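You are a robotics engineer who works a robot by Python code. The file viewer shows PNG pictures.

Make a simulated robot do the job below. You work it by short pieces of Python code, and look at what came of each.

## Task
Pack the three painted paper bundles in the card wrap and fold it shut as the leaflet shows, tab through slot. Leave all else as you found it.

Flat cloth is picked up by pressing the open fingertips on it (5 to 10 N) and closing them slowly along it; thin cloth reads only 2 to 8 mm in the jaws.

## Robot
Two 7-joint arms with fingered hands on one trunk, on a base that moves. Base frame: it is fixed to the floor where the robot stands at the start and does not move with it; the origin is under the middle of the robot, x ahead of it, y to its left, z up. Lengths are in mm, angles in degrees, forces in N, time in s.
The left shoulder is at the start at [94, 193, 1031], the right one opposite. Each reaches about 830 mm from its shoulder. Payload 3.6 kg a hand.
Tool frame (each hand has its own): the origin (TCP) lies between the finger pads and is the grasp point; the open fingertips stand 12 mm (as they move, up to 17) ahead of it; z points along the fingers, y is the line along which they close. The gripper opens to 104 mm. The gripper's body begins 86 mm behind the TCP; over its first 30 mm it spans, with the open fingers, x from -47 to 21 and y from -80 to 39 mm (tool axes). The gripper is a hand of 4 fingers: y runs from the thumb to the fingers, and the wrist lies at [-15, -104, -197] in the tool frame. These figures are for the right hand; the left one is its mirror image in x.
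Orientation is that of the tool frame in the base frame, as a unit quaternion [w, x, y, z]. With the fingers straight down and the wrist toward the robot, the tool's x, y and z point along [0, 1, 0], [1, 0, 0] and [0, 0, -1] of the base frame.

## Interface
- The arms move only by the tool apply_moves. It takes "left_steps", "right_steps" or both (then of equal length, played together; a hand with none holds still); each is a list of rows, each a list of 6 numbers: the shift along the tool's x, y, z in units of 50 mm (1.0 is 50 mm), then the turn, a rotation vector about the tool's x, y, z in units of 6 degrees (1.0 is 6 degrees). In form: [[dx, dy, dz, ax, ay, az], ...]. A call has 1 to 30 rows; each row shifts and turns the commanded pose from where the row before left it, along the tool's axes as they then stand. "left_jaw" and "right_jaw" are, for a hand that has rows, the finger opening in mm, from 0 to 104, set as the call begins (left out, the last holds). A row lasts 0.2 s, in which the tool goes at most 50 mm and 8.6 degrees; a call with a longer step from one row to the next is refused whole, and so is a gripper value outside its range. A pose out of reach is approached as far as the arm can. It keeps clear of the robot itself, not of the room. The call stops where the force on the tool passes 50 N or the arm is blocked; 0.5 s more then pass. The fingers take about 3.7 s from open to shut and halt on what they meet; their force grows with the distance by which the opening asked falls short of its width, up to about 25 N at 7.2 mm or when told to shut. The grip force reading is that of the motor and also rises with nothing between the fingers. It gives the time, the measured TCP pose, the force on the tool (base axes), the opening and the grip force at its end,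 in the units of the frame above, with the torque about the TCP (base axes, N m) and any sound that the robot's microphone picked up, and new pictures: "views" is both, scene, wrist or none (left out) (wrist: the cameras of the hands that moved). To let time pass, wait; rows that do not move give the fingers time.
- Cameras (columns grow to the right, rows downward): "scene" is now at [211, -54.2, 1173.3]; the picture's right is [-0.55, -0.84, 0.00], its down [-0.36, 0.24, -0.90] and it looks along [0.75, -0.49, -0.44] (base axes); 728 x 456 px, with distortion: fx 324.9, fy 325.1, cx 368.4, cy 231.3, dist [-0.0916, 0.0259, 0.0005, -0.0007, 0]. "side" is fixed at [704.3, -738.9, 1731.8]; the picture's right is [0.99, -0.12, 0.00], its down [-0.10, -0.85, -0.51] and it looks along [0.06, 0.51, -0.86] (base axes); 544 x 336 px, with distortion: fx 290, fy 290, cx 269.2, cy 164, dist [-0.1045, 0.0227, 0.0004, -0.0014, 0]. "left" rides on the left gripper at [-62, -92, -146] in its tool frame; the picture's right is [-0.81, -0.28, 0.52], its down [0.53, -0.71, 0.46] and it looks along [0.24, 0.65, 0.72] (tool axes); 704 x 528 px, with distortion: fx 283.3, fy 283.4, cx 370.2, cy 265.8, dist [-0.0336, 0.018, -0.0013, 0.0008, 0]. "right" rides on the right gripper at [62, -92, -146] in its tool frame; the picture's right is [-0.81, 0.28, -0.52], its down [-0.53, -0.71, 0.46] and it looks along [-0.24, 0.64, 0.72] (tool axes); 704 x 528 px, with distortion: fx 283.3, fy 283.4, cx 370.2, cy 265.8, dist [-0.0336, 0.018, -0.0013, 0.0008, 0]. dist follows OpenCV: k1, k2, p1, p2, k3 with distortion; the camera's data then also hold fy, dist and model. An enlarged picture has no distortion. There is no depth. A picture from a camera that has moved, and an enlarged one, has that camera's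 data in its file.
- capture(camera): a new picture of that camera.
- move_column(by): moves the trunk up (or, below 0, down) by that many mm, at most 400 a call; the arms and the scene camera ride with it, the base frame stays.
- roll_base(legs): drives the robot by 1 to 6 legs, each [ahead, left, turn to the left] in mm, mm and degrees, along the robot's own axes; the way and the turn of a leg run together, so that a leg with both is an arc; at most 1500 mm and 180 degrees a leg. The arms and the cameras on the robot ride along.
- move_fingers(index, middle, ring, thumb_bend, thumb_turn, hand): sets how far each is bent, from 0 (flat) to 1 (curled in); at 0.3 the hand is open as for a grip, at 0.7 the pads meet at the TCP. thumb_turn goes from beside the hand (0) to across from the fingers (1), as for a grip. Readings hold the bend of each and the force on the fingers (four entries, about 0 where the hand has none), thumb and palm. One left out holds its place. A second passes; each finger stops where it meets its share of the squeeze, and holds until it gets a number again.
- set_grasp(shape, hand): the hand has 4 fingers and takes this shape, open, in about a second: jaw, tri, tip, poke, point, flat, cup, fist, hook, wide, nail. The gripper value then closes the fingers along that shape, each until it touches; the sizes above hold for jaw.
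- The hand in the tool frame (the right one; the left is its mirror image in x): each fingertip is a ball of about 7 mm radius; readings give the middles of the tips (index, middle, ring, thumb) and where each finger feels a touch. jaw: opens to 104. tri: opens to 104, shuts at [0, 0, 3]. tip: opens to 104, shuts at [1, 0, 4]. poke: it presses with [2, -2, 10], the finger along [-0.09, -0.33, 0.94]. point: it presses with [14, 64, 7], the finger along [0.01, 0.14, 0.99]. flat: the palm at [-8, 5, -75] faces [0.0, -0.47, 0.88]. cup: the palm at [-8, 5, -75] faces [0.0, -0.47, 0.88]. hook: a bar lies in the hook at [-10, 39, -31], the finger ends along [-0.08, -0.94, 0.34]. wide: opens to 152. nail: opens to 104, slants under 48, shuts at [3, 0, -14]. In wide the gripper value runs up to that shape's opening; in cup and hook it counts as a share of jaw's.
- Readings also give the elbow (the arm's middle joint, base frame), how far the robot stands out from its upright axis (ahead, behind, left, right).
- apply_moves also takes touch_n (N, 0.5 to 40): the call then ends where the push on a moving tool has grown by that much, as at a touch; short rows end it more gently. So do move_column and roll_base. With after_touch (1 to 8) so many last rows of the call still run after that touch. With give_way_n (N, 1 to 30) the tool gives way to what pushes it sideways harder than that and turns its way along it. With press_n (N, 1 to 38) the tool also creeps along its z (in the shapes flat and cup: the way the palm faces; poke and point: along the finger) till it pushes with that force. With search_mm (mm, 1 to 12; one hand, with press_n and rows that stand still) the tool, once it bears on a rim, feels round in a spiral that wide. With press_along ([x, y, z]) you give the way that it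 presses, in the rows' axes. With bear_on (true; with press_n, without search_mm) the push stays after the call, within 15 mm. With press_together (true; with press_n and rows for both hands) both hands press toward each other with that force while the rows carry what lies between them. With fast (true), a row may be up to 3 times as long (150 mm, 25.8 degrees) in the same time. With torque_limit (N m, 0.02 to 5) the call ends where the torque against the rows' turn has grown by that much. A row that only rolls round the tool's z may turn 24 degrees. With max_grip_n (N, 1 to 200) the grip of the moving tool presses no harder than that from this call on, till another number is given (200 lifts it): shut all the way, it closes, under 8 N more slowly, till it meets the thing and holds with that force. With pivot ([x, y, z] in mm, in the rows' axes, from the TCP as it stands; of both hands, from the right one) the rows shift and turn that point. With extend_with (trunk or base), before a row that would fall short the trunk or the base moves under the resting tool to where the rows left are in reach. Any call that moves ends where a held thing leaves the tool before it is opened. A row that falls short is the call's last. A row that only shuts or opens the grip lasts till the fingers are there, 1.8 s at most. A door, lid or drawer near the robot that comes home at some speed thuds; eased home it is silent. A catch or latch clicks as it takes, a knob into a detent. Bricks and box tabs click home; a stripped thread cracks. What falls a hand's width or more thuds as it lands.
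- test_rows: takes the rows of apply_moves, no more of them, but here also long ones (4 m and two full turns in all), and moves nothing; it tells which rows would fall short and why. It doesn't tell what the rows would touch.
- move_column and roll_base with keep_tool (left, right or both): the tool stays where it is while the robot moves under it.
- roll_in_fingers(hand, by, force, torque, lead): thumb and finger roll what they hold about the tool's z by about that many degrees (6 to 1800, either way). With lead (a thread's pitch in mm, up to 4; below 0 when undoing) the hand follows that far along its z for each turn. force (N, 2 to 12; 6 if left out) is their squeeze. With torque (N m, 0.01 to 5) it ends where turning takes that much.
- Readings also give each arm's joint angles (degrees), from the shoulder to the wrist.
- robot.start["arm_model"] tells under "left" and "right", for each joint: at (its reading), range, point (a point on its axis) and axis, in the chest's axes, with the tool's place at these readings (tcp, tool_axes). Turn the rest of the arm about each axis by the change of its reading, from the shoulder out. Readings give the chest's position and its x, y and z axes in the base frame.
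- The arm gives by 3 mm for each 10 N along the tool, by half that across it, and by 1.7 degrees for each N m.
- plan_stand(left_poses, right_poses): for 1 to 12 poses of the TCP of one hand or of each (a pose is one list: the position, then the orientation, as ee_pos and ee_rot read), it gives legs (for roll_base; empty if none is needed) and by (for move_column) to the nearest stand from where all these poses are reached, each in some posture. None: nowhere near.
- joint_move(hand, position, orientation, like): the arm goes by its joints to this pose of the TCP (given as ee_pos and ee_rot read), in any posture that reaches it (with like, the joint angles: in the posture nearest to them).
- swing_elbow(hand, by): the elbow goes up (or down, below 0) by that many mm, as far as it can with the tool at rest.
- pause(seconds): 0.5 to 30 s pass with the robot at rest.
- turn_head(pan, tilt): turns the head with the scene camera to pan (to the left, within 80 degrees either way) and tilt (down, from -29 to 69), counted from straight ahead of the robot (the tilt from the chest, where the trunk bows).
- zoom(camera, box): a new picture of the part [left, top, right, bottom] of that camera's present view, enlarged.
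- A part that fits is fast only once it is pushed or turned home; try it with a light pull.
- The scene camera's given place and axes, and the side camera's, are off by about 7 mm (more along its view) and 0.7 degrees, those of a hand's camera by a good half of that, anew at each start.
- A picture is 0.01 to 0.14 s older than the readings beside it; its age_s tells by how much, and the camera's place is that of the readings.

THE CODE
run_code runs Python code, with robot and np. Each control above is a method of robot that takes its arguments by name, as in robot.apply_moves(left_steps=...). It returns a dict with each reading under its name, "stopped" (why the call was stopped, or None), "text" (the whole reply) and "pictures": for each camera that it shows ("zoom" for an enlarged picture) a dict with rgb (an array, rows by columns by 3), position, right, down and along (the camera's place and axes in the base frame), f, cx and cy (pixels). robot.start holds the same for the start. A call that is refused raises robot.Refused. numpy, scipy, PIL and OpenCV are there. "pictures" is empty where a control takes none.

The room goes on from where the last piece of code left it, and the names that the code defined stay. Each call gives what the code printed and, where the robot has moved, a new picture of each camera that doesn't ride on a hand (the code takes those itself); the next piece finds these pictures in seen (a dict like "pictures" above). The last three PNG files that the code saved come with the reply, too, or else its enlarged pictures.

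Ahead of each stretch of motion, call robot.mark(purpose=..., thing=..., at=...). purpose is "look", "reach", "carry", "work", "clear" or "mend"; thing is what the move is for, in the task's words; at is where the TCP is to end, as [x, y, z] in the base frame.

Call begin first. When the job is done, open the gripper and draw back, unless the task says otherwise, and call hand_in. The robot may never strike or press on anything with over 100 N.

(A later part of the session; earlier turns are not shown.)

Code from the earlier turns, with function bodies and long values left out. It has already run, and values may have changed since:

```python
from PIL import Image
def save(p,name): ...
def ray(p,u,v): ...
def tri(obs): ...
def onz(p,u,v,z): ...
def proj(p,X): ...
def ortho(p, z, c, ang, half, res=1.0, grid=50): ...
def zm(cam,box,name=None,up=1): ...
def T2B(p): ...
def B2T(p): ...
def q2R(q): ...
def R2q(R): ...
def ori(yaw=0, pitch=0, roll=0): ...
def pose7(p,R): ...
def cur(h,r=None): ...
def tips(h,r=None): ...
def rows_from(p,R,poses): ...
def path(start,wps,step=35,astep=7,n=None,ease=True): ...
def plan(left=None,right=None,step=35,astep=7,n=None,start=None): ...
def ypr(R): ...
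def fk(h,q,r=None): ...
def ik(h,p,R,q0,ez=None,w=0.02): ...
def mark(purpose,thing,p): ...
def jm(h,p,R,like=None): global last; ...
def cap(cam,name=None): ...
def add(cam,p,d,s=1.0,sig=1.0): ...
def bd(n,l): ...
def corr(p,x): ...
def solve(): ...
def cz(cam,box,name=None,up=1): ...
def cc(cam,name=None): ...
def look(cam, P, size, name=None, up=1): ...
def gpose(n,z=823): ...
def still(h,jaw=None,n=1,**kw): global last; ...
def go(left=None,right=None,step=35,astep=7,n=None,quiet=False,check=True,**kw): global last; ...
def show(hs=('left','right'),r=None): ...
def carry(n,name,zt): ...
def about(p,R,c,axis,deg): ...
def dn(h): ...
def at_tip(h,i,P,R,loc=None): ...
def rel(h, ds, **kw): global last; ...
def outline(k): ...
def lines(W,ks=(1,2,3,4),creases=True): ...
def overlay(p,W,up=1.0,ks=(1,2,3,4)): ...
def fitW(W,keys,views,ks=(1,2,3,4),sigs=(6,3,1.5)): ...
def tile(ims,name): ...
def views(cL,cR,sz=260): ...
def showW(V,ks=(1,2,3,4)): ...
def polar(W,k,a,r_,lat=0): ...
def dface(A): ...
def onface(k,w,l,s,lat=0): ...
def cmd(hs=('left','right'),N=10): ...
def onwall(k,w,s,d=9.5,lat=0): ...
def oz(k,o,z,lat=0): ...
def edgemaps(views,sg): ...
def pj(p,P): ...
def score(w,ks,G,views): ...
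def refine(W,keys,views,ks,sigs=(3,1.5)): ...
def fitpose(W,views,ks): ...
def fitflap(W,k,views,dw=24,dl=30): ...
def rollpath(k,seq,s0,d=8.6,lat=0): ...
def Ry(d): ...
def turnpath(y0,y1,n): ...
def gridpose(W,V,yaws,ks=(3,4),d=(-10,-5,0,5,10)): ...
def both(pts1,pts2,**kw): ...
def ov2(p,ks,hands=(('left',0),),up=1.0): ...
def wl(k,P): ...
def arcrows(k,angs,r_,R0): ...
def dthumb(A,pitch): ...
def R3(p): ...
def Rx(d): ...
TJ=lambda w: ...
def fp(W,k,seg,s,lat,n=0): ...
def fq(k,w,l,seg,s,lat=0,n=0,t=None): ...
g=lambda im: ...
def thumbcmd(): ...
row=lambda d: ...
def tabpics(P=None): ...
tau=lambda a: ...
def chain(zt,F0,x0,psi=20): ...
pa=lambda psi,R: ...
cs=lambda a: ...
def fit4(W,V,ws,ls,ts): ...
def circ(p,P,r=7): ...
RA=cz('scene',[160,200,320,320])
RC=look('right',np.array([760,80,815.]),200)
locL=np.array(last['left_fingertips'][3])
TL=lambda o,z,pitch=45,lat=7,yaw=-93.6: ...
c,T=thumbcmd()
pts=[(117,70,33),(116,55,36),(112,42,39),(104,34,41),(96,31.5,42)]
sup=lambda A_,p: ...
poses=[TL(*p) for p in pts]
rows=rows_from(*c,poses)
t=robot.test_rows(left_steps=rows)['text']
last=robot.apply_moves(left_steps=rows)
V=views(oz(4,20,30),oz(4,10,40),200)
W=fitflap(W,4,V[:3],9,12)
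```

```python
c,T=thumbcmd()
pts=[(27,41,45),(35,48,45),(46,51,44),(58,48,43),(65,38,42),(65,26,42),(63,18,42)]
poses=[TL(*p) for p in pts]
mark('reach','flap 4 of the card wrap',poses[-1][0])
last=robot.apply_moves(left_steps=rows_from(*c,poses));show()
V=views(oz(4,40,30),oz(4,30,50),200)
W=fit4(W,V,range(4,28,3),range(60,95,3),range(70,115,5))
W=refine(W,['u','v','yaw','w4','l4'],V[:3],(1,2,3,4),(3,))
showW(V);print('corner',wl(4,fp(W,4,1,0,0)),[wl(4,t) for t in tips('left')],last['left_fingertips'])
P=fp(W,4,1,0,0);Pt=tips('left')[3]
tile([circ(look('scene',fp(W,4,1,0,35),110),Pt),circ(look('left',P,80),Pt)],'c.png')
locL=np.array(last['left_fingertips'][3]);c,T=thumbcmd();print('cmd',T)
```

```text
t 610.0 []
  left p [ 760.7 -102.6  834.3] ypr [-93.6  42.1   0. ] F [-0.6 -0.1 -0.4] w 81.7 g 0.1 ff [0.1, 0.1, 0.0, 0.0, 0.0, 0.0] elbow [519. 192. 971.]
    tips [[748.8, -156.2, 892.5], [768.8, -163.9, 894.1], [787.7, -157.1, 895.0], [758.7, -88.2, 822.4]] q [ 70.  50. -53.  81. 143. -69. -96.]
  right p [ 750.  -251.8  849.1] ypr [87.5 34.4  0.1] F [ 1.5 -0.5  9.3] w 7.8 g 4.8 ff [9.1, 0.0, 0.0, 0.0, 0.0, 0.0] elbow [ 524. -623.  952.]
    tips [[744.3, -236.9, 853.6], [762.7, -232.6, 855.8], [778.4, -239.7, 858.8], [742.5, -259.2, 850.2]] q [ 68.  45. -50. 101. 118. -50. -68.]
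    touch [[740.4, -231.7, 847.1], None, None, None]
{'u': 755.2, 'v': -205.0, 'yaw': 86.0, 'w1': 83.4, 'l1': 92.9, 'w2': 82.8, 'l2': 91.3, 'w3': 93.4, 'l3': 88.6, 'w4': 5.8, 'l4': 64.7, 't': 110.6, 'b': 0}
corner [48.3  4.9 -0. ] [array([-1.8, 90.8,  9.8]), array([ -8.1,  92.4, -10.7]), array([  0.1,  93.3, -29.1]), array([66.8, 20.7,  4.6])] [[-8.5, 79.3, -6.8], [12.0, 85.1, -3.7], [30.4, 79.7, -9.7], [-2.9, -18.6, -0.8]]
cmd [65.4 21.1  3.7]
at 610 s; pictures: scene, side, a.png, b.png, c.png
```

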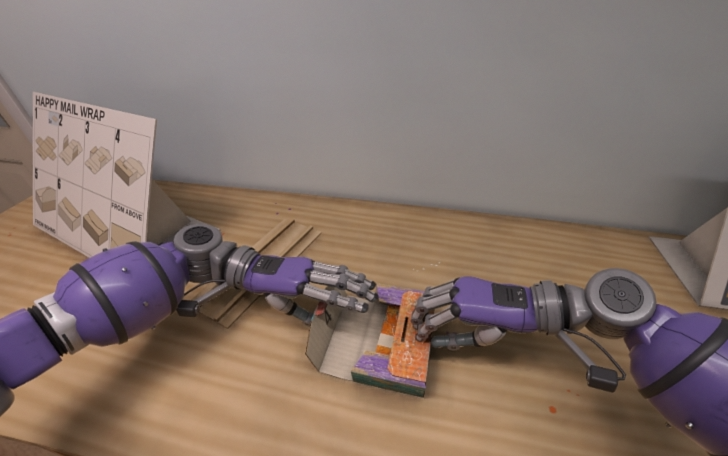

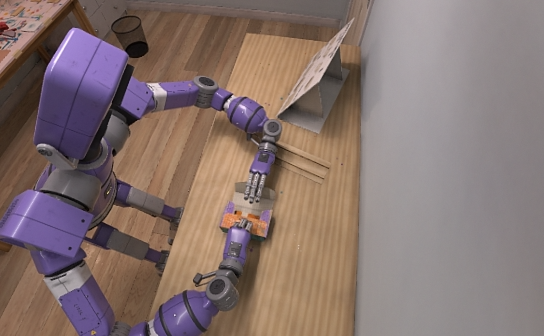

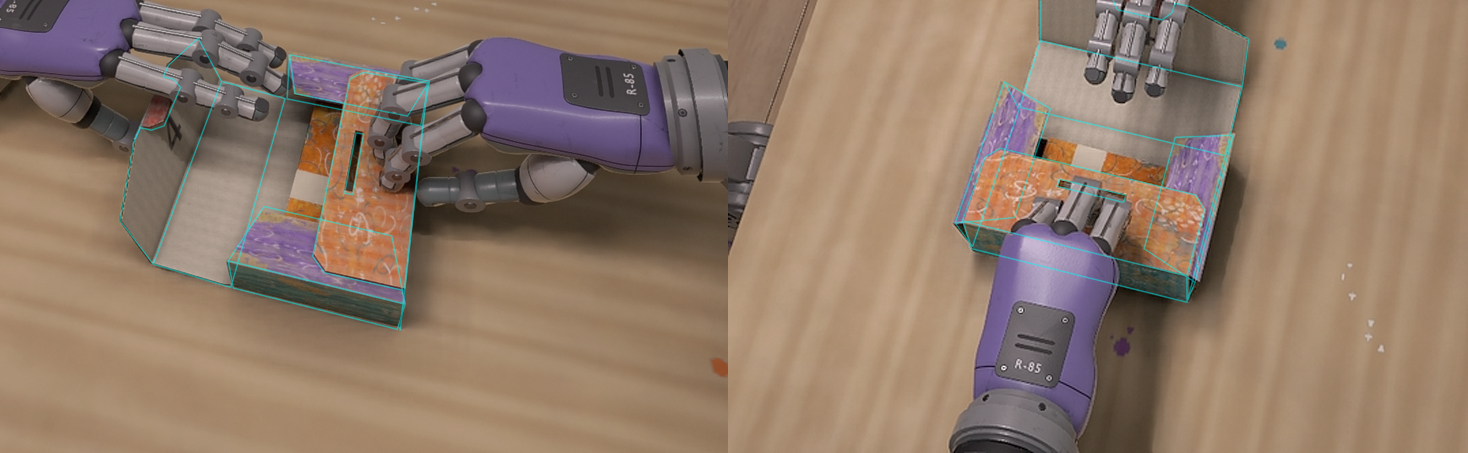

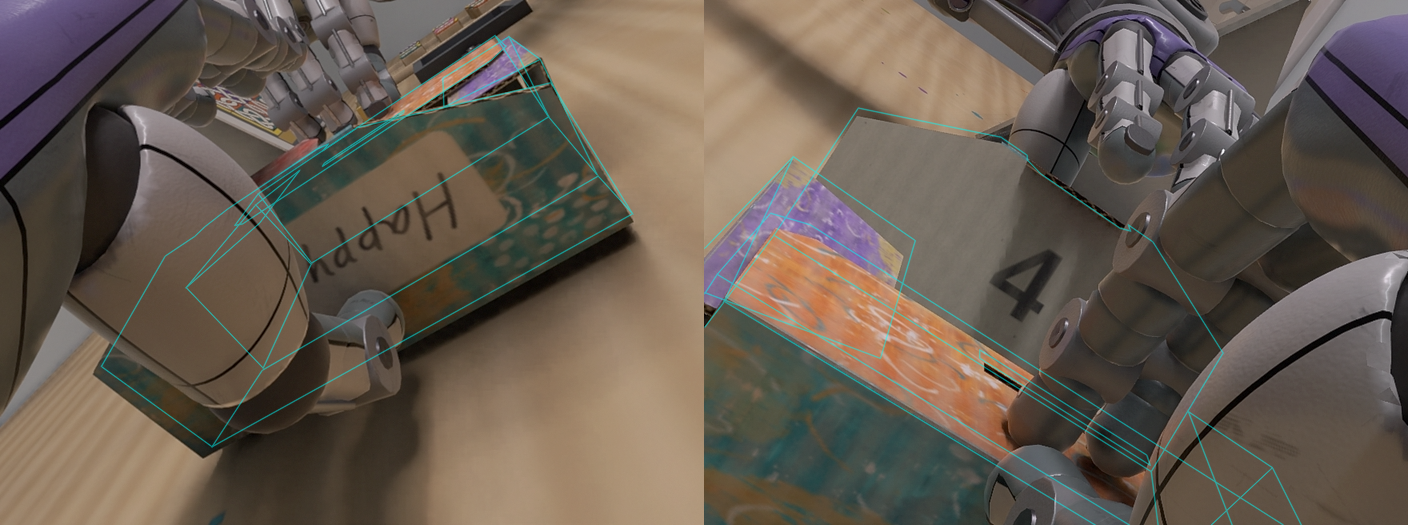

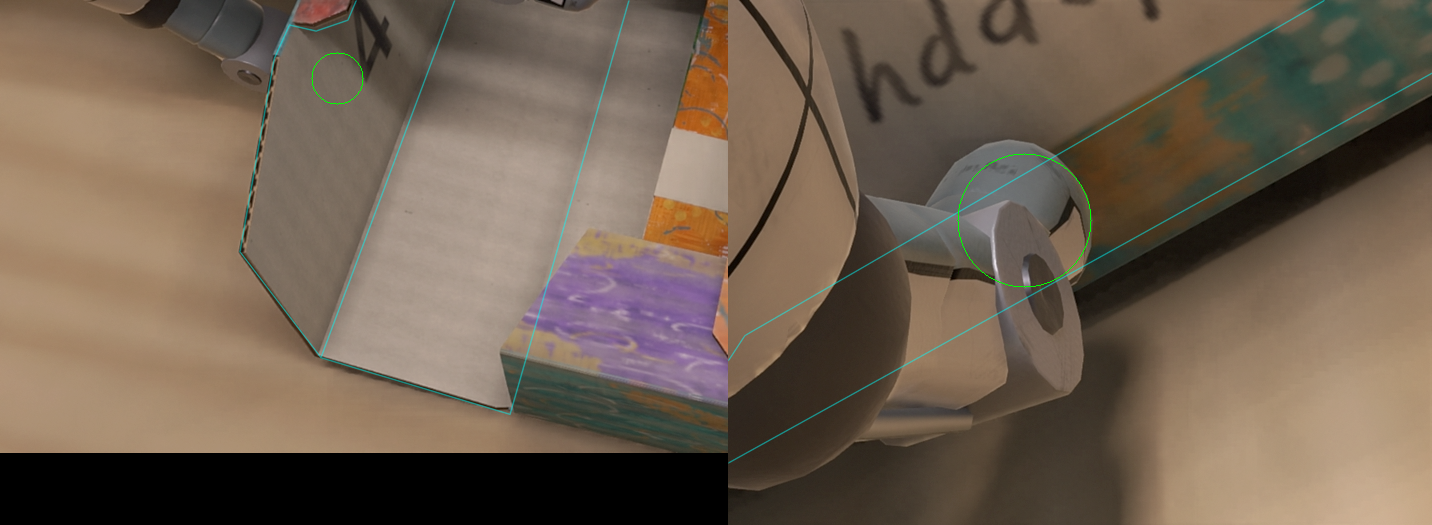

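```python
W['t']=90
TL=lambda o,z,pitch=45,lat=5,yaw=-93.8: at_tip('left',3,oz(4,o,z,lat),ori(yaw,pitch),locL)
pts=[(64,14,41),(62,9,40),(59.5,7.9,40),(57,7.8,40),(55,7.9,40),(54.3,11,40),(52.8,16.7,40),(50.4,22.5,40),(47.4,28,40),(43.8,33.2,41),(39.6,37.8,42)]
pts2=[(35,41.8,43),(29.7,45.4,44),(25,47.8,45),(20.5,49.4,46),(17,50.4,47)]
poses=[TL(*p) for p in pts+pts2]
rows=rows_from(*c,poses)
t=robot.test_rows(left_steps=rows)['text'];assert 'every row is in reach' in t,t
mark('work','flap 4 of the card wrap',poses[-1][0])
last=robot.apply_moves(left_steps=rows[:len(pts)]);show()
V=views(oz(4,20,45),oz(4,10,60),200)
W.update(w4=42,l4=72);W=fitflap(W,4,V[:3],15,24)
showW(V);print('corner',wl(4,fp(W,4,1,0,0)),[wl(4,t) for t in tips('left')],last['left_fingertips'])
```

```text
t 612.7 []
  left p [ 758.8 -127.9  851.9] ypr [-93.5  41.4  -0.1] F [-0.8  4.9  1.2] w 85.9 g 2.3 ff [0.1, 0.1, 0.1, 0.0, 5.8, 0.1] elbow [525. 191. 972.]
    tips [[746.9, -182.2, 909.5], [766.9, -189.9, 910.9], [785.8, -183.0, 911.8], [757.7, -111.4, 836.5]] q [ 71.  50. -52.  87. 141. -65. -91.]
    touch [None, None, None, [759.4, -117.2, 831.5]]
  right p [ 749.8 -251.7  849.3] ypr [87.5 34.4  0.1] F [ 1.5 -2.1  9.6] w 7.2 g 4.6 ff [9.5, 0.1, 0.0, 0.1, 0.0, 0.0] elbow [ 524. -623.  952.]
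    tips [[744.2, -236.7, 853.8], [762.6, -232.4, 856.0], [778.2, -239.5, 859.0], [742.3, -259.0, 850.4]] q [ 68.  45. -50. 101. 118. -50. -68.]
    touch [[741.0, -232.8, 847.9], None, None, None]
{'u': 755.2, 'v': -205.0, 'yaw': 86.0, 'w1': 83.4, 'l1': 92.9, 'w2': 82.8, 'l2': 91.3, 'w3': 93.4, 'l3': 88.6, 'w4': 40.2, 'l4': 66.8, 't': 90, 'b': 0}
corner [37.  31.3 -0. ] [array([-27.8, 107.8,   9.9]), array([-34.1, 109.2, -10.7]), array([-26. , 110.1, -29. ]), array([43.6, 34.8,  4.1])] [[-8.5, 79.3, -6.8], [12.0, 85.1, -3.7], [30.4, 79.7, -9.7], [-2.1, -22.5, 0.7]]
at 613 s; pictures: scene, side, a.png, b.png
```

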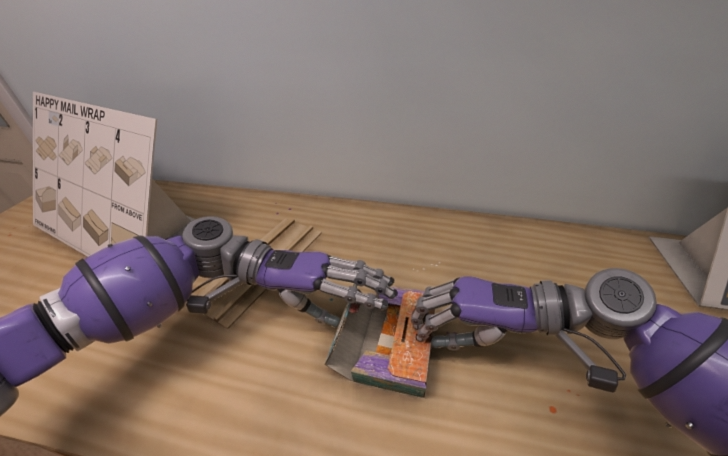

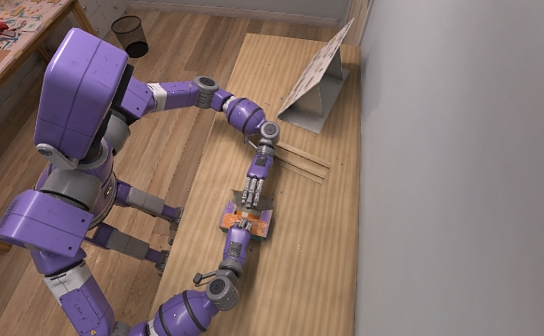

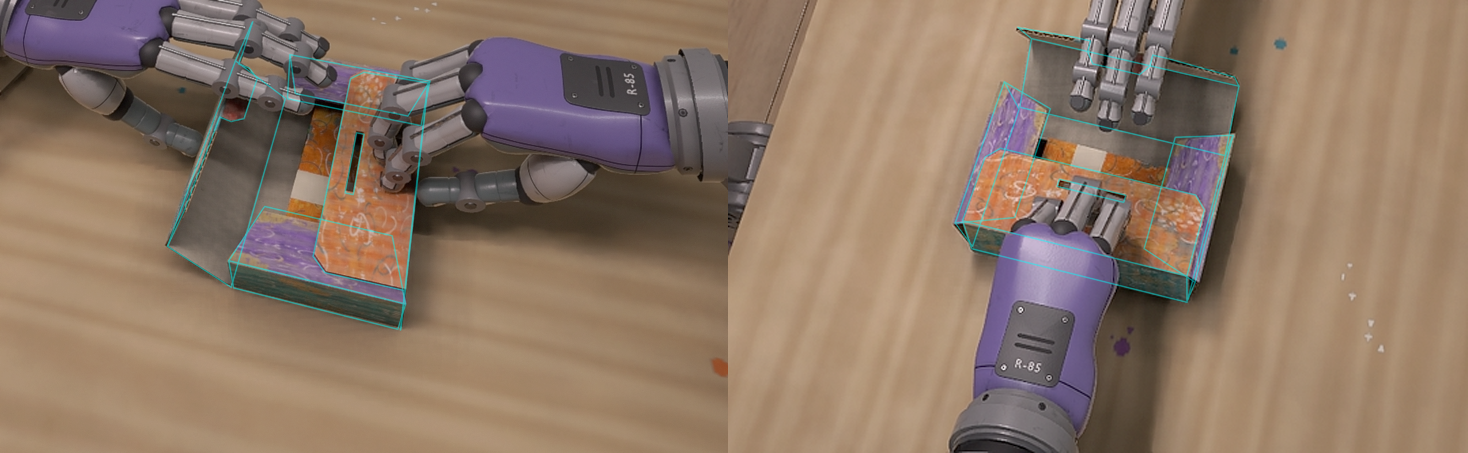

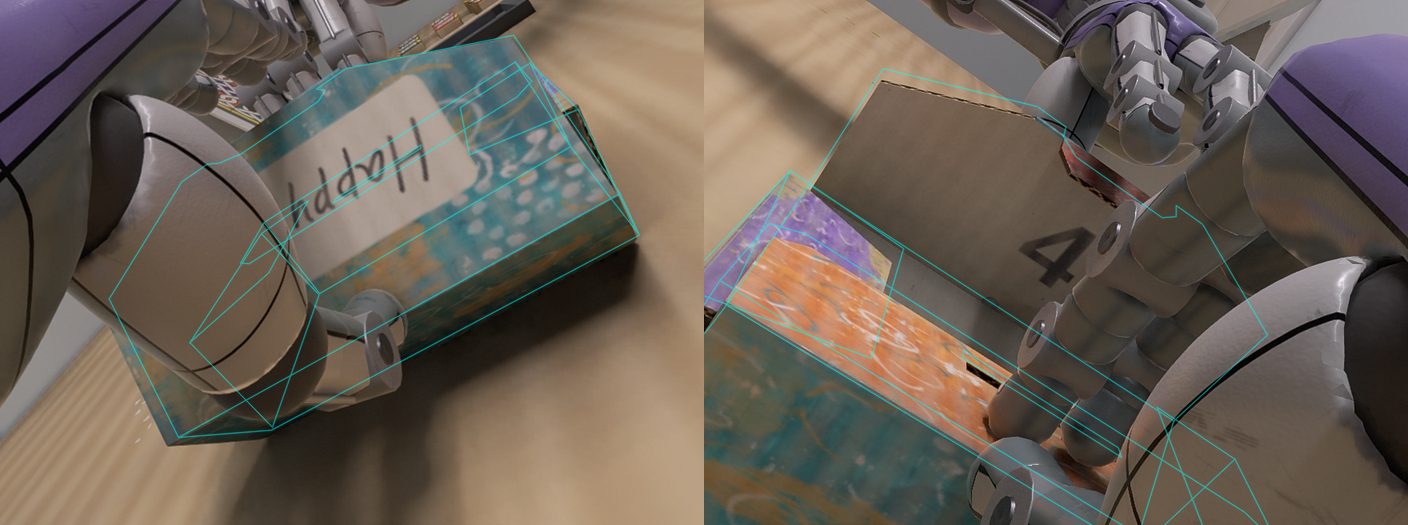

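```python
locL=np.array(last['left_fingertips'][3]);c,T=thumbcmd();print('cmd',T)
pts=[(*(47.3*cs(w)+[5.5,4.1]),p) for w,p in ((46,43),(53,44),(60,45),(66,46),(72,47),(77,48))]
print(np.round(pts,1).tolist())
poses=[TL(*p) for p in pts]
mark('work','flap 4 of the card wrap',poses[-1][0])
last=robot.apply_moves(left_steps=rows_from(*c,poses));show()
V=views(oz(4,-15,50),oz(4,-35,65),200)
W.update(w4=76,l4=66);W=fitflap(W,4,V[:3],9,9)
W=refine(W,['u','v','yaw','w4','l4','w3'],V[:3],(1,2,3,4),(3,))
showW(V);print('corner',wl(4,fp(W,4,1,0,0)),'end',wl(4,fp(W,4,2,0,0)),[wl(4,t) for t in tips('left')],last['left_fingertips'])
P=oz(4,-52,62)
A,C=look('scene',P,90),look('right',P,80)
tile([overlay(A,W,1,(3,4)),overlay(C,W,1,(3,4))],'c.png')
```

```text
cmd [41.6 34.2  4.1]
[[38.4, 38.1, 43.0], [34.0, 41.9, 44.0], [29.2, 45.1, 45.0], [24.7, 47.3, 46.0], [20.1, 49.1, 47.0], [16.1, 50.2, 48.0]]
t 614.5 []
  left p [ 756.1 -153.5  868. ] ypr [-94.2  48.2   0.5] F [ 0.1  1.4 -1.7] w 84.3 g 0.1 ff [0.0, 0.0, 0.0, 0.0, 1.7, 0.1] elbow [527. 183. 964.]
    tips [[744.0, -200.6, 931.6], [764.1, -208.1, 933.9], [783.0, -201.3, 934.0], [755.5, -140.0, 853.3]] q [ 70.  48. -52.  87. 146. -64. -93.]
    touch [None, None, None, [759.7, -147.3, 846.8]]
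  right p [ 748.5 -251.9  849.6] ypr [87.5 34.4  0.1] F [ 0.3 -1.7  9.4] w 7.2 g 5.0 ff [9.7, 0.0, 0.0, 0.0, 0.1, 0.1] elbow [ 525. -627.  953.]
    tips [[742.8, -236.9, 854.1], [761.2, -232.6, 856.3], [776.8, -239.7, 859.3], [740.9, -259.2, 850.7]] q [ 68.  45. -50. 101. 118. -50. -68.]
    touch [[740.2, -232.6, 849.0], None, None, None]
{'u': 755.6, 'v': -200.6, 'yaw': 86.3, 'w1': 83.4, 'l1': 92.9, 'w2': 82.8, 'l2': 91.3, 'w3': 87.4, 'l3': 88.6, 'w4': 87.9, 'l4': 58.7, 't': 90, 'b': 0}
corner [ 1.8 48.5 -0. ] end [-51.2  83.4   0. ] [array([-50.8, 129.9,  11.5]), array([-57. , 132.2,  -8.9]), array([-49. , 132.3, -27.4]), array([10.5, 51.6,  4. ])] [[-8.5, 79.3, -6.8], [12.0, 85.1, -3.7], [30.4, 79.7, -9.7], [-1.5, -19.9, -0.2]]
at 615 s; pictures: scene, side, a.png, b.png, c.png
```

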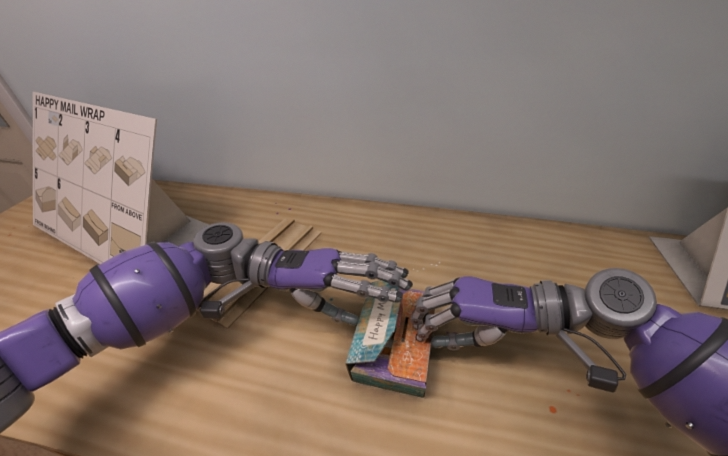

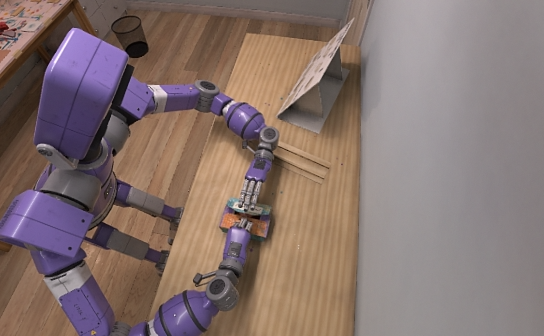

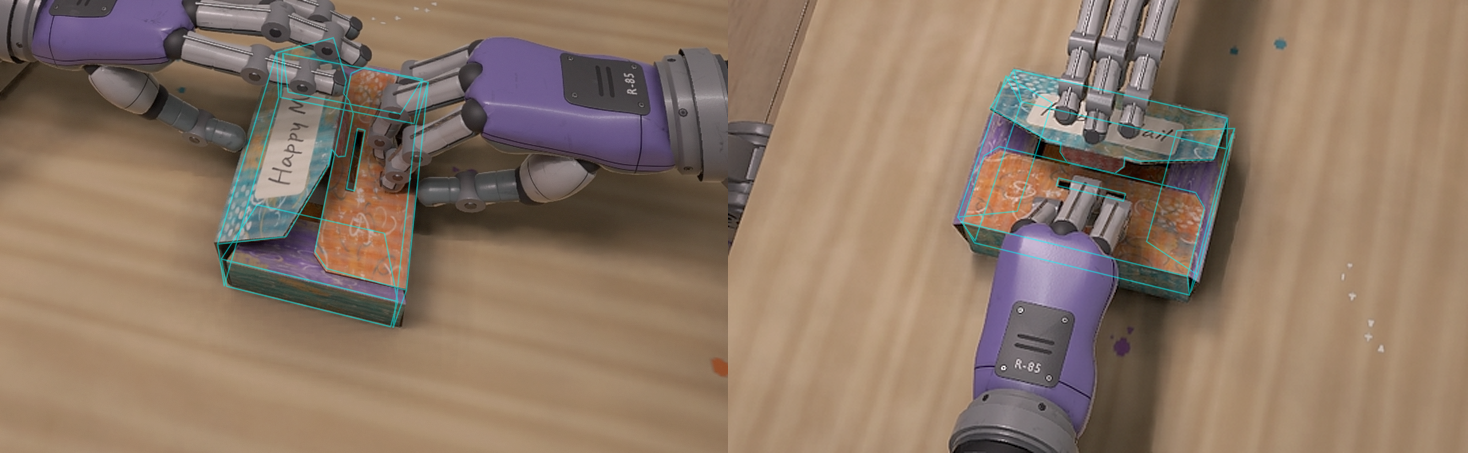

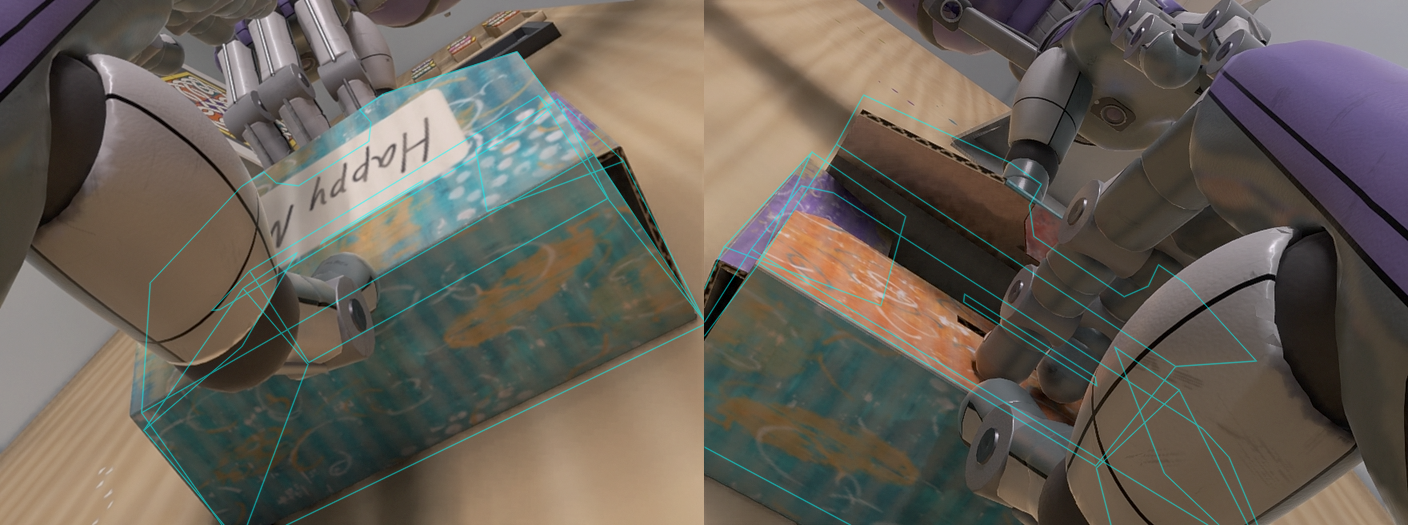

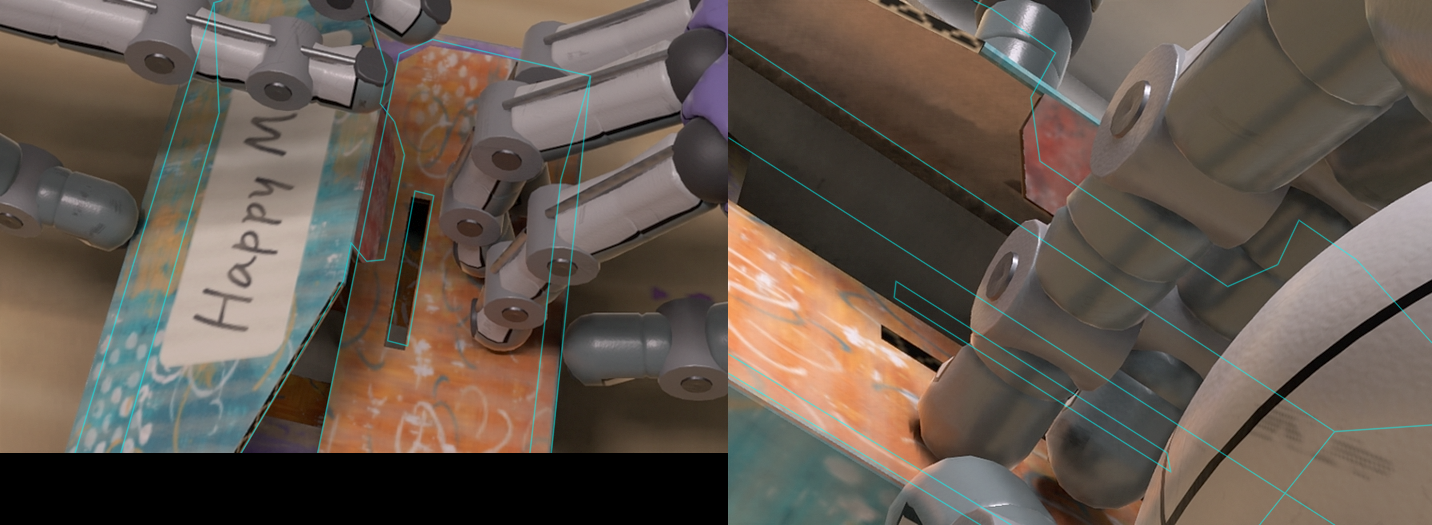

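```python
W.update(u=755.6,v=-205.0,yaw=86.2,w3=93.4,w4=80,l4=66)
def latpt(p,x,y,lat):
    o,d=ray(p,x,y);o=wl(4,B2T(o));e=wl(4,B2T(p['position']+d))-o
    return (o+e*(lat-o[2])/e[2]).round(1)
def zpt(p,x,y,z):
    o,d=ray(p,x,y);o=wl(4,B2T(o));e=wl(4,B2T(p['position']+d))-o
    return (o+e*(z-o[1])/e[1]).round(1)
print('cam',wl(4,B2T(A['position'])))
for n_,x,y,l in (('shoulder',343,281,30),('root',351,243,20),('chamf',363,263,20),('tip',378,258,15)): print(n_,latpt(A,x,y,l))
for x,y in ((385,347),(405,350),(411,193),(432,198)): print('slot',zpt(A,x,y,46.5))
for n_,x,y,l in (('shoulder',983,44,30),('root',1042-728+728,92,20),('chamf',1022,128,20),('tip',1025,200,15)): print('R',n_,latpt(C,x-728,y,l))
print([wl(4,t) for t in tips('left')],[wl(4,t) for t in tips('right')])
A=look('scene',oz(4,-52,62,10),50);S=look('side',oz(4,-52,62,0),100)
A2=np.array(Image.fromarray(A['rgb'][110:340,200:560]).resize((1080,690),Image.BICUBIC))
tile([A2],'a.png');tile([S['rgb'],look('scene',oz(4,-50,25,71),130)['rgb']],'b.png')
```

```text
cam [-72.  448.8 267.2]
shoulder [-46.9  82.7  30. ]
root [-46.9  82.8  20. ]
chamf [-50.   76.1  20. ]
tip [-52.9  71.7  15. ]
slot [-57.3  46.5  21.6]
slot [-62.   46.5  21.3]
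slot [-56.6  46.5 -22.6]
slot [-62.   46.5 -22.4]
R shoulder [-55.9  80.6  30. ]
R root [-53.3  79.4  20. ]
R chamf [-56.3  74.8  20. ]
R tip [-59.3  68.1  15. ]
[array([-46.4, 129.9,  11.8]), array([-52.6, 132.2,  -8.7]), array([-44.5, 132.3, -27.1]), array([14.8, 51.6,  4.4])] [array([-82.7,  52.4,  10.7]), array([-77.2,  54.6,  -7.4]), array([-83.2,  57.6, -23.5]), array([-105.1,   49. ,   11. ])]
at 615 s; pictures: a.png, b.png
```

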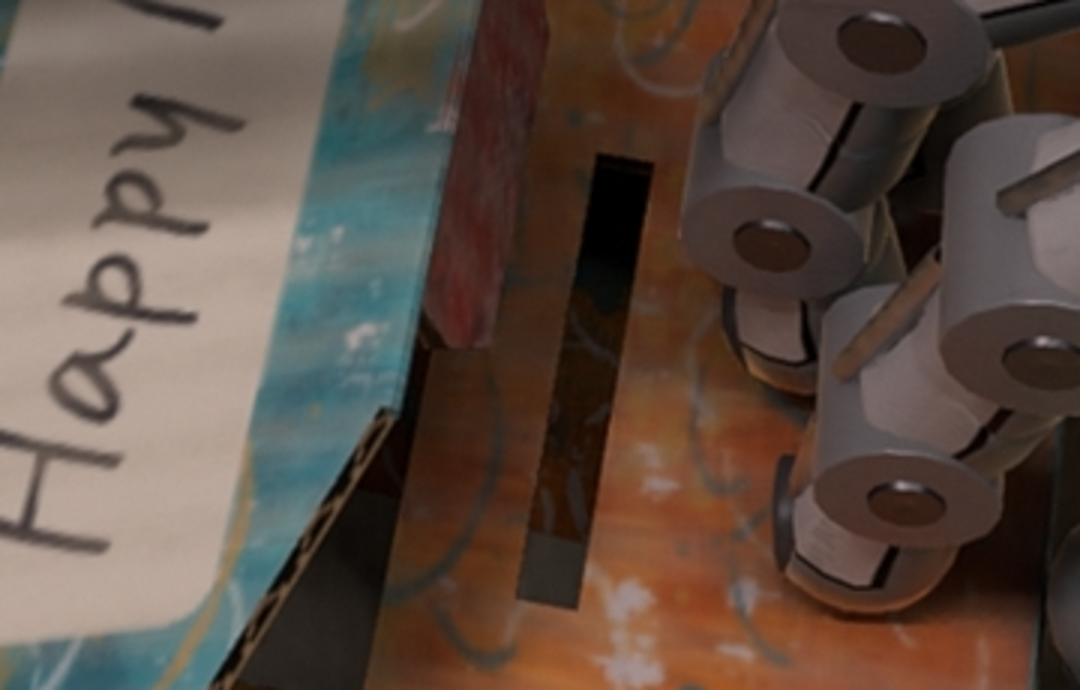

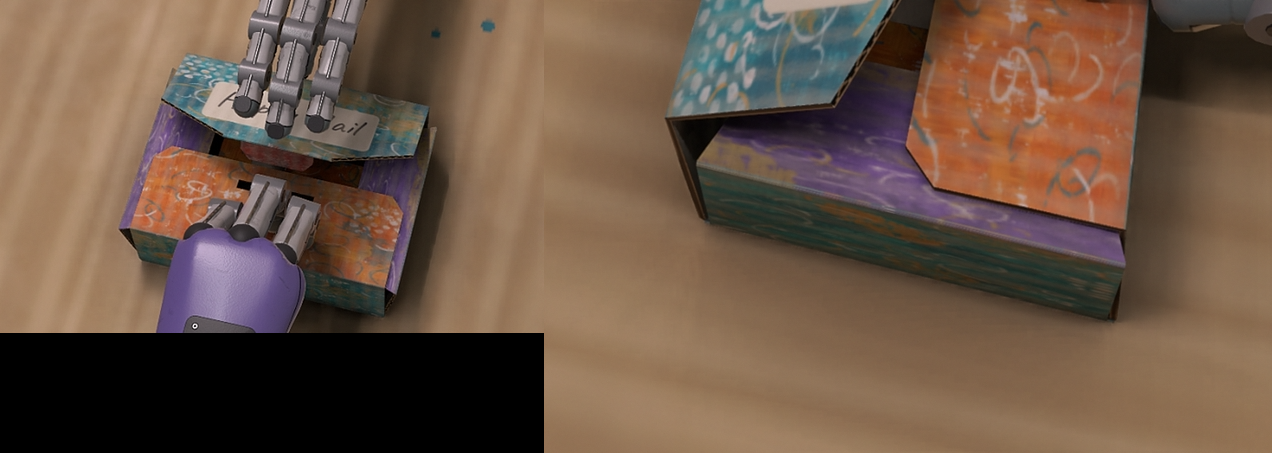

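```python
W['t']=95
mark('work','tab of the card wrap',TL(11.5,51.5,25)[0])
last=robot.move_fingers(index=0.55,middle=0.55,ring=0.55,hand='left');print(last['left_fingertips'])
last=robot.pause(seconds=0.8);show()
locL=np.array(last['left_fingertips'][3]);c,T=thumbcmd();print('cmd',T,[wl(4,t) for t in tips('left')],last['left_fingertips'])
assert last['left_finger forces'][4]>0.6 and last['left_fingertips'][1][1]<40
poses=[TL(T[0]-3.2*f,T[1]-0.3*f,48-22*f,T[2]) for f in np.linspace(0,1,8)[1:]]
last=robot.apply_moves(left_steps=rows_from(*c,poses));show()
print([wl(4,t) for t in tips('left')],last['left_fingertips'])
def slotpics():
    global A,S,C,N_
    A=look('scene',oz(4,-56,52,10),50);S=look('side',oz(4,-52,52,0),100);C=look('right',oz(4,-58,52,20),70);N_=look('scene',oz(4,-50,25,71),130)
    tile([np.array(Image.fromarray(A['rgb'][110:340,200:560]).resize((1080,690),Image.BICUBIC))],'a.png');tile([S['rgb'],N_['rgb']],'b.png');tile([C['rgb'],look('left',oz(4,-10,45,10),150)['rgb']],'c.png')
slotpics()
```

```text
[[-5.8, 37.2, 6.7], [10.7, 34.1, 7.9], [27.4, 34.4, 3.4], [-1.5, -19.9, -0.2]]
t 616.6 []
  left p [ 755.8 -153.5  868.3] ypr [-94.3  48.2   0.4] F [ 0.2  1.4 -0.2] w 35.4 g 0.7 ff [0.0, 0.0, 0.0, 0.0, 1.4, 0.1] elbow [527. 183. 964.]
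    tips [[747.6, -176.8, 887.0], [764.5, -174.5, 885.3], [782.8, -173.6, 889.3], [755.3, -140.0, 853.6]] q [ 70.  48. -52.  87. 145. -64. -93.]
    touch [None, None, None, [760.0, -146.8, 848.1]]
  right p [ 748.4 -251.9  849.6] ypr [87.5 34.4  0.1] F [ 0.7 -1.2  9.5] w 7.2 g 5.2 ff [9.6, 0.0, 0.0, 0.0, 0.0, 0.0] elbow [ 525. -627.  953.]
    tips [[742.7, -236.9, 854.1], [761.1, -232.7, 856.3], [776.7, -239.8, 859.3], [740.8, -259.2, 850.7]] q [ 68.  45. -50. 101. 118. -50. -68.]
    touch [[739.2, -233.1, 848.1], None, None, None]
cmd [14.8 52.8  4.2] [array([-22.4,  85.3,   9.8]), array([-19. ,  83.6,  -6.9]), array([-16.9,  87.6, -25.1]), array([14.9, 51.9,  4.6])] [[-6.5, 29.9, 5.3], [10.2, 26.2, 3.9], [28.4, 27.7, -0.3], [-1.5, -19.9, -0.2]]
t 618.3 []
  left p [ 755.4 -160.5  863. ] ypr [-93.9  26.2   0. ] F [-0.7  1.6  1.3] w 29.8 g 1.0 ff [0.1, 0.5, 0.0, 0.1, 1.4, 0.0] elbow [ 547.  192. 1003.]
    tips [[747.6, -185.0, 870.1], [763.8, -186.7, 871.4], [782.1, -187.0, 875.5], [754.6, -143.6, 856.0]] q [ 83.  50. -62.  98. 124. -57. -71.]
    touch [None, [759.9, -188.0, 863.4], None, [754.0, -148.2, 848.5]]
  right p [ 748.3 -251.9  849.6] ypr [87.5 34.4  0.1] F [ 0.4 -0.3  9. ] w 7.3 g 4.4 ff [9.7, 0.0, 0.0, 0.1, 0.1, 0.1] elbow [ 525. -627.  953.]
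    tips [[742.6, -237.0, 854.1], [761.0, -232.7, 856.3], [776.6, -239.8, 859.3], [740.7, -259.3, 850.7]] q [ 68.  45. -50. 101. 118. -50. -68.]
    touch [[739.5, -232.5, 848.0], None, None, None]
[array([-30.6,  68.4,   9.3]), array([-31.2,  69.7,  -7. ]), array([-30.3,  73.8, -25.3]), array([11.2, 54.3,  5.1])] [[-6.2, 25.6, 4.7], [10.1, 26.7, 3.8], [28.4, 27.7, -0.3], [-2.0, -18.1, -1.1]]
at 618 s; pictures: scene, side, a.png, b.png, c.png
```

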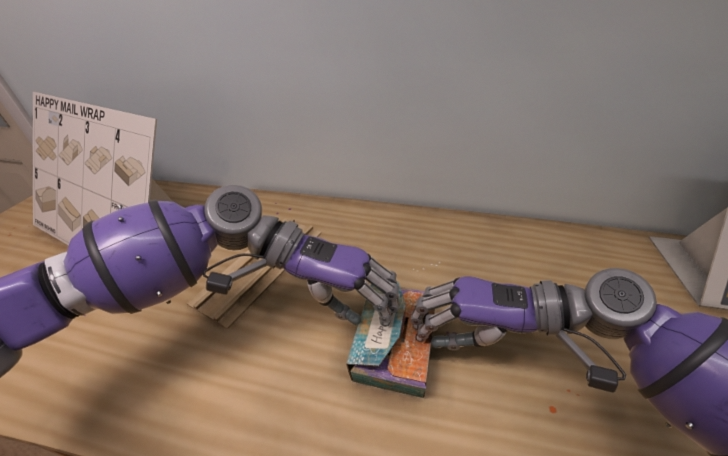

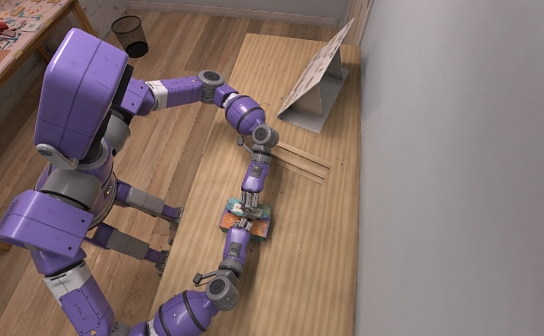

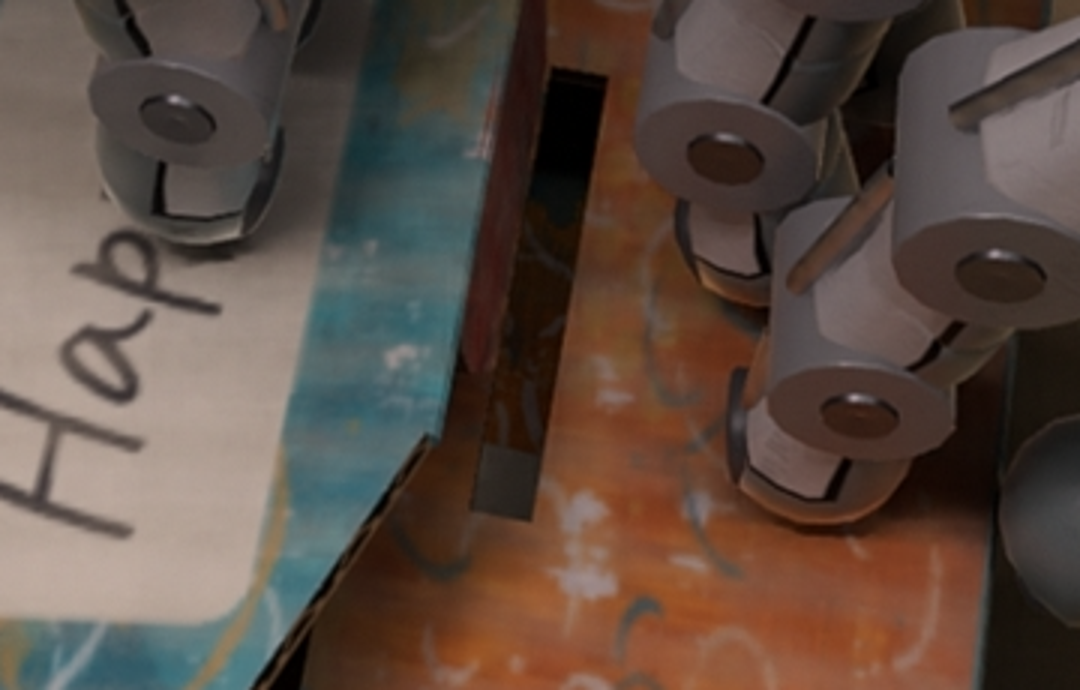

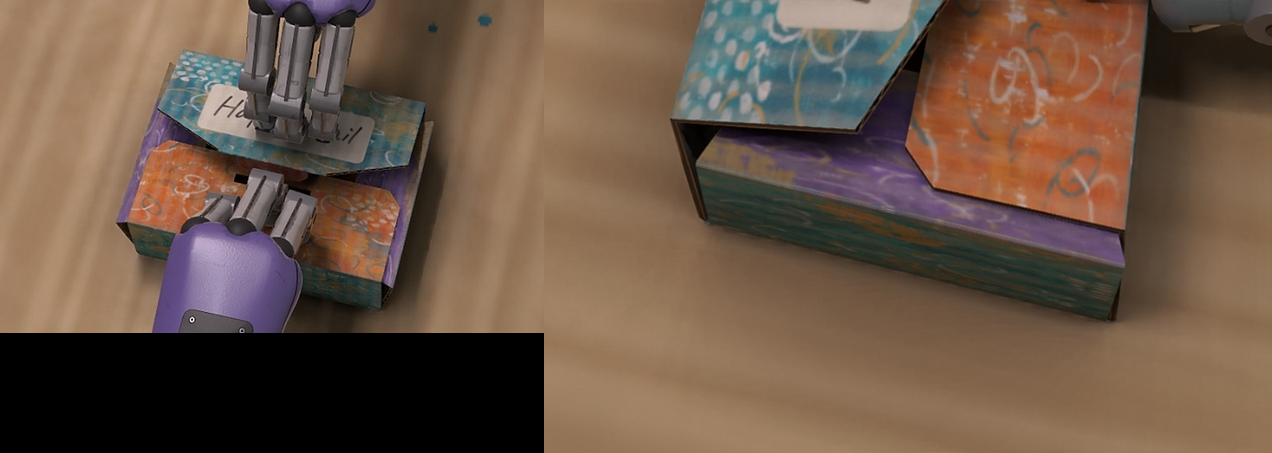

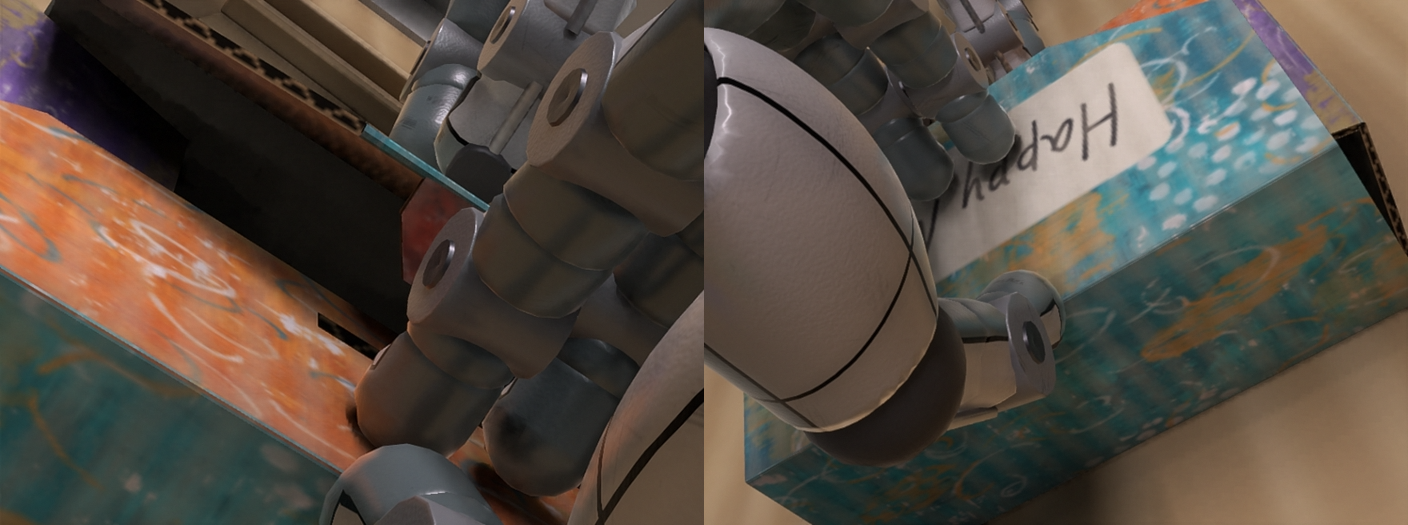

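```python
e3=lambda x,y:(200+(x-1)/3,110+(y-1)/3)
for n_,x,y,l in (('shoulder',438,438,30),('chamf',482,374,20),('tip',498,345,15)): print(n_,latpt(A,*e3(x,y),l))
for x,y in ((472,510),(531,521),(550,67),(608,75)): print('slot',zpt(A,*e3(x,y),47))
print('K4',latpt(N_,672-544,119,71),'base4',latpt(N_,706-544,219,71),'K3',latpt(N_,1125-544,229,71),'base3',latpt(N_,1114-544,320,71),'lid3',latpt(N_,934-544,187,71),'lid4',latpt(N_,858-544,131,71))
```

```text
shoulder [-54.4  69.3  30. ]
chamf [-56.5  63.4  20. ]
tip [-57.2  60.   15. ]
slot [-57.1  47.   21.7]
slot [-61.7  47.   21.6]
slot [-56.7  47.  -21. ]
slot [-61.6  47.  -21.4]
K4 [ 6.5 48.3 71. ] base4 [-0.   2.1 71. ] K3 [-97.5  47.3  71. ] base3 [-100.1    2.2   71. ] lid3 [-54.9  45.7  71. ] lid4 [-37.1  62.8  71. ]
at 618 s; pictures: none, as the robot has not moved
```

```python
c=cmd(['left'])['left'];p_,R_=cur('left')
NL=R_.T@(oz(4,6.4,47.3,5)-p_);N0=wl(4,c[0]+c[1]@NL);print(NL,N0,ypr(c[1]))
NP=lambda do,dz,p: at_tip('left',3,oz(4,N0[0]+do,N0[1]+dz,N0[2]),ori(-93.8,p),NL)
poses=[NP(*x) for x in ((-1.2,0,25),(-2.4,0,23.5),(-2.7,0,22),(-2.7,0,20),(-2.7,0,18),(-2.7,0,16),(-2.7,0,15))]
mark('work','tab of the card wrap',poses[-1][0])
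last=robot.apply_moves(left_steps=rows_from(*c,poses));show()
print([wl(4,t) for t in tips('left')],last['left_fingertips'])
slotpics()
```

```text
[ -1.9 -16.9   7.3] [ 5.4 47.2  4.5] [-93.8  26.   -0. ]
t 620.2 []
  left p [ 755.4 -164.5  859.8] ypr [-93.9  14.8   0.2] F [0.1 1.2 2.4] w 30.4 g 1.1 ff [0.4, 0.0, 0.0, 0.0, 1.5, 0.0] elbow [ 570.  185. 1021.]
    tips [[747.1, -190.8, 862.5], [763.6, -191.9, 863.0], [781.9, -193.0, 867.3], [754.6, -146.6, 856.2]] q [ 90.  49. -68. 102. 111. -58. -57.]
    touch [[743.4, -194.0, 854.4], None, None, [754.2, -150.0, 848.0]]
  right p [ 748.2 -251.8  849.6] ypr [87.5 34.4  0.1] F [ 1.  -1.4  9.1] w 7.2 g 4.4 ff [9.5, 0.0, 0.0, 0.0, 0.0, 0.0] elbow [ 525. -627.  953.]
    tips [[742.6, -236.9, 854.1], [761.0, -232.6, 856.3], [776.6, -239.7, 859.3], [740.7, -259.2, 850.7]] q [ 68.  45. -50. 101. 118. -50. -68.]
    touch [[738.5, -232.3, 848.2], None, None, None]
[array([-36.4,  60.8,   9.4]), array([-36.3,  61.3,  -7.2]), array([-36.3,  65.6, -25.4]), array([ 8.2, 54.5,  4.9])] [[-6.5, 26.7, 4.2], [10.1, 26.7, 3.8], [28.4, 27.7, -0.3], [-2.0, -18.1, -1.1]]
at 620 s; pictures: scene, side, a.png, b.png, c.png
```

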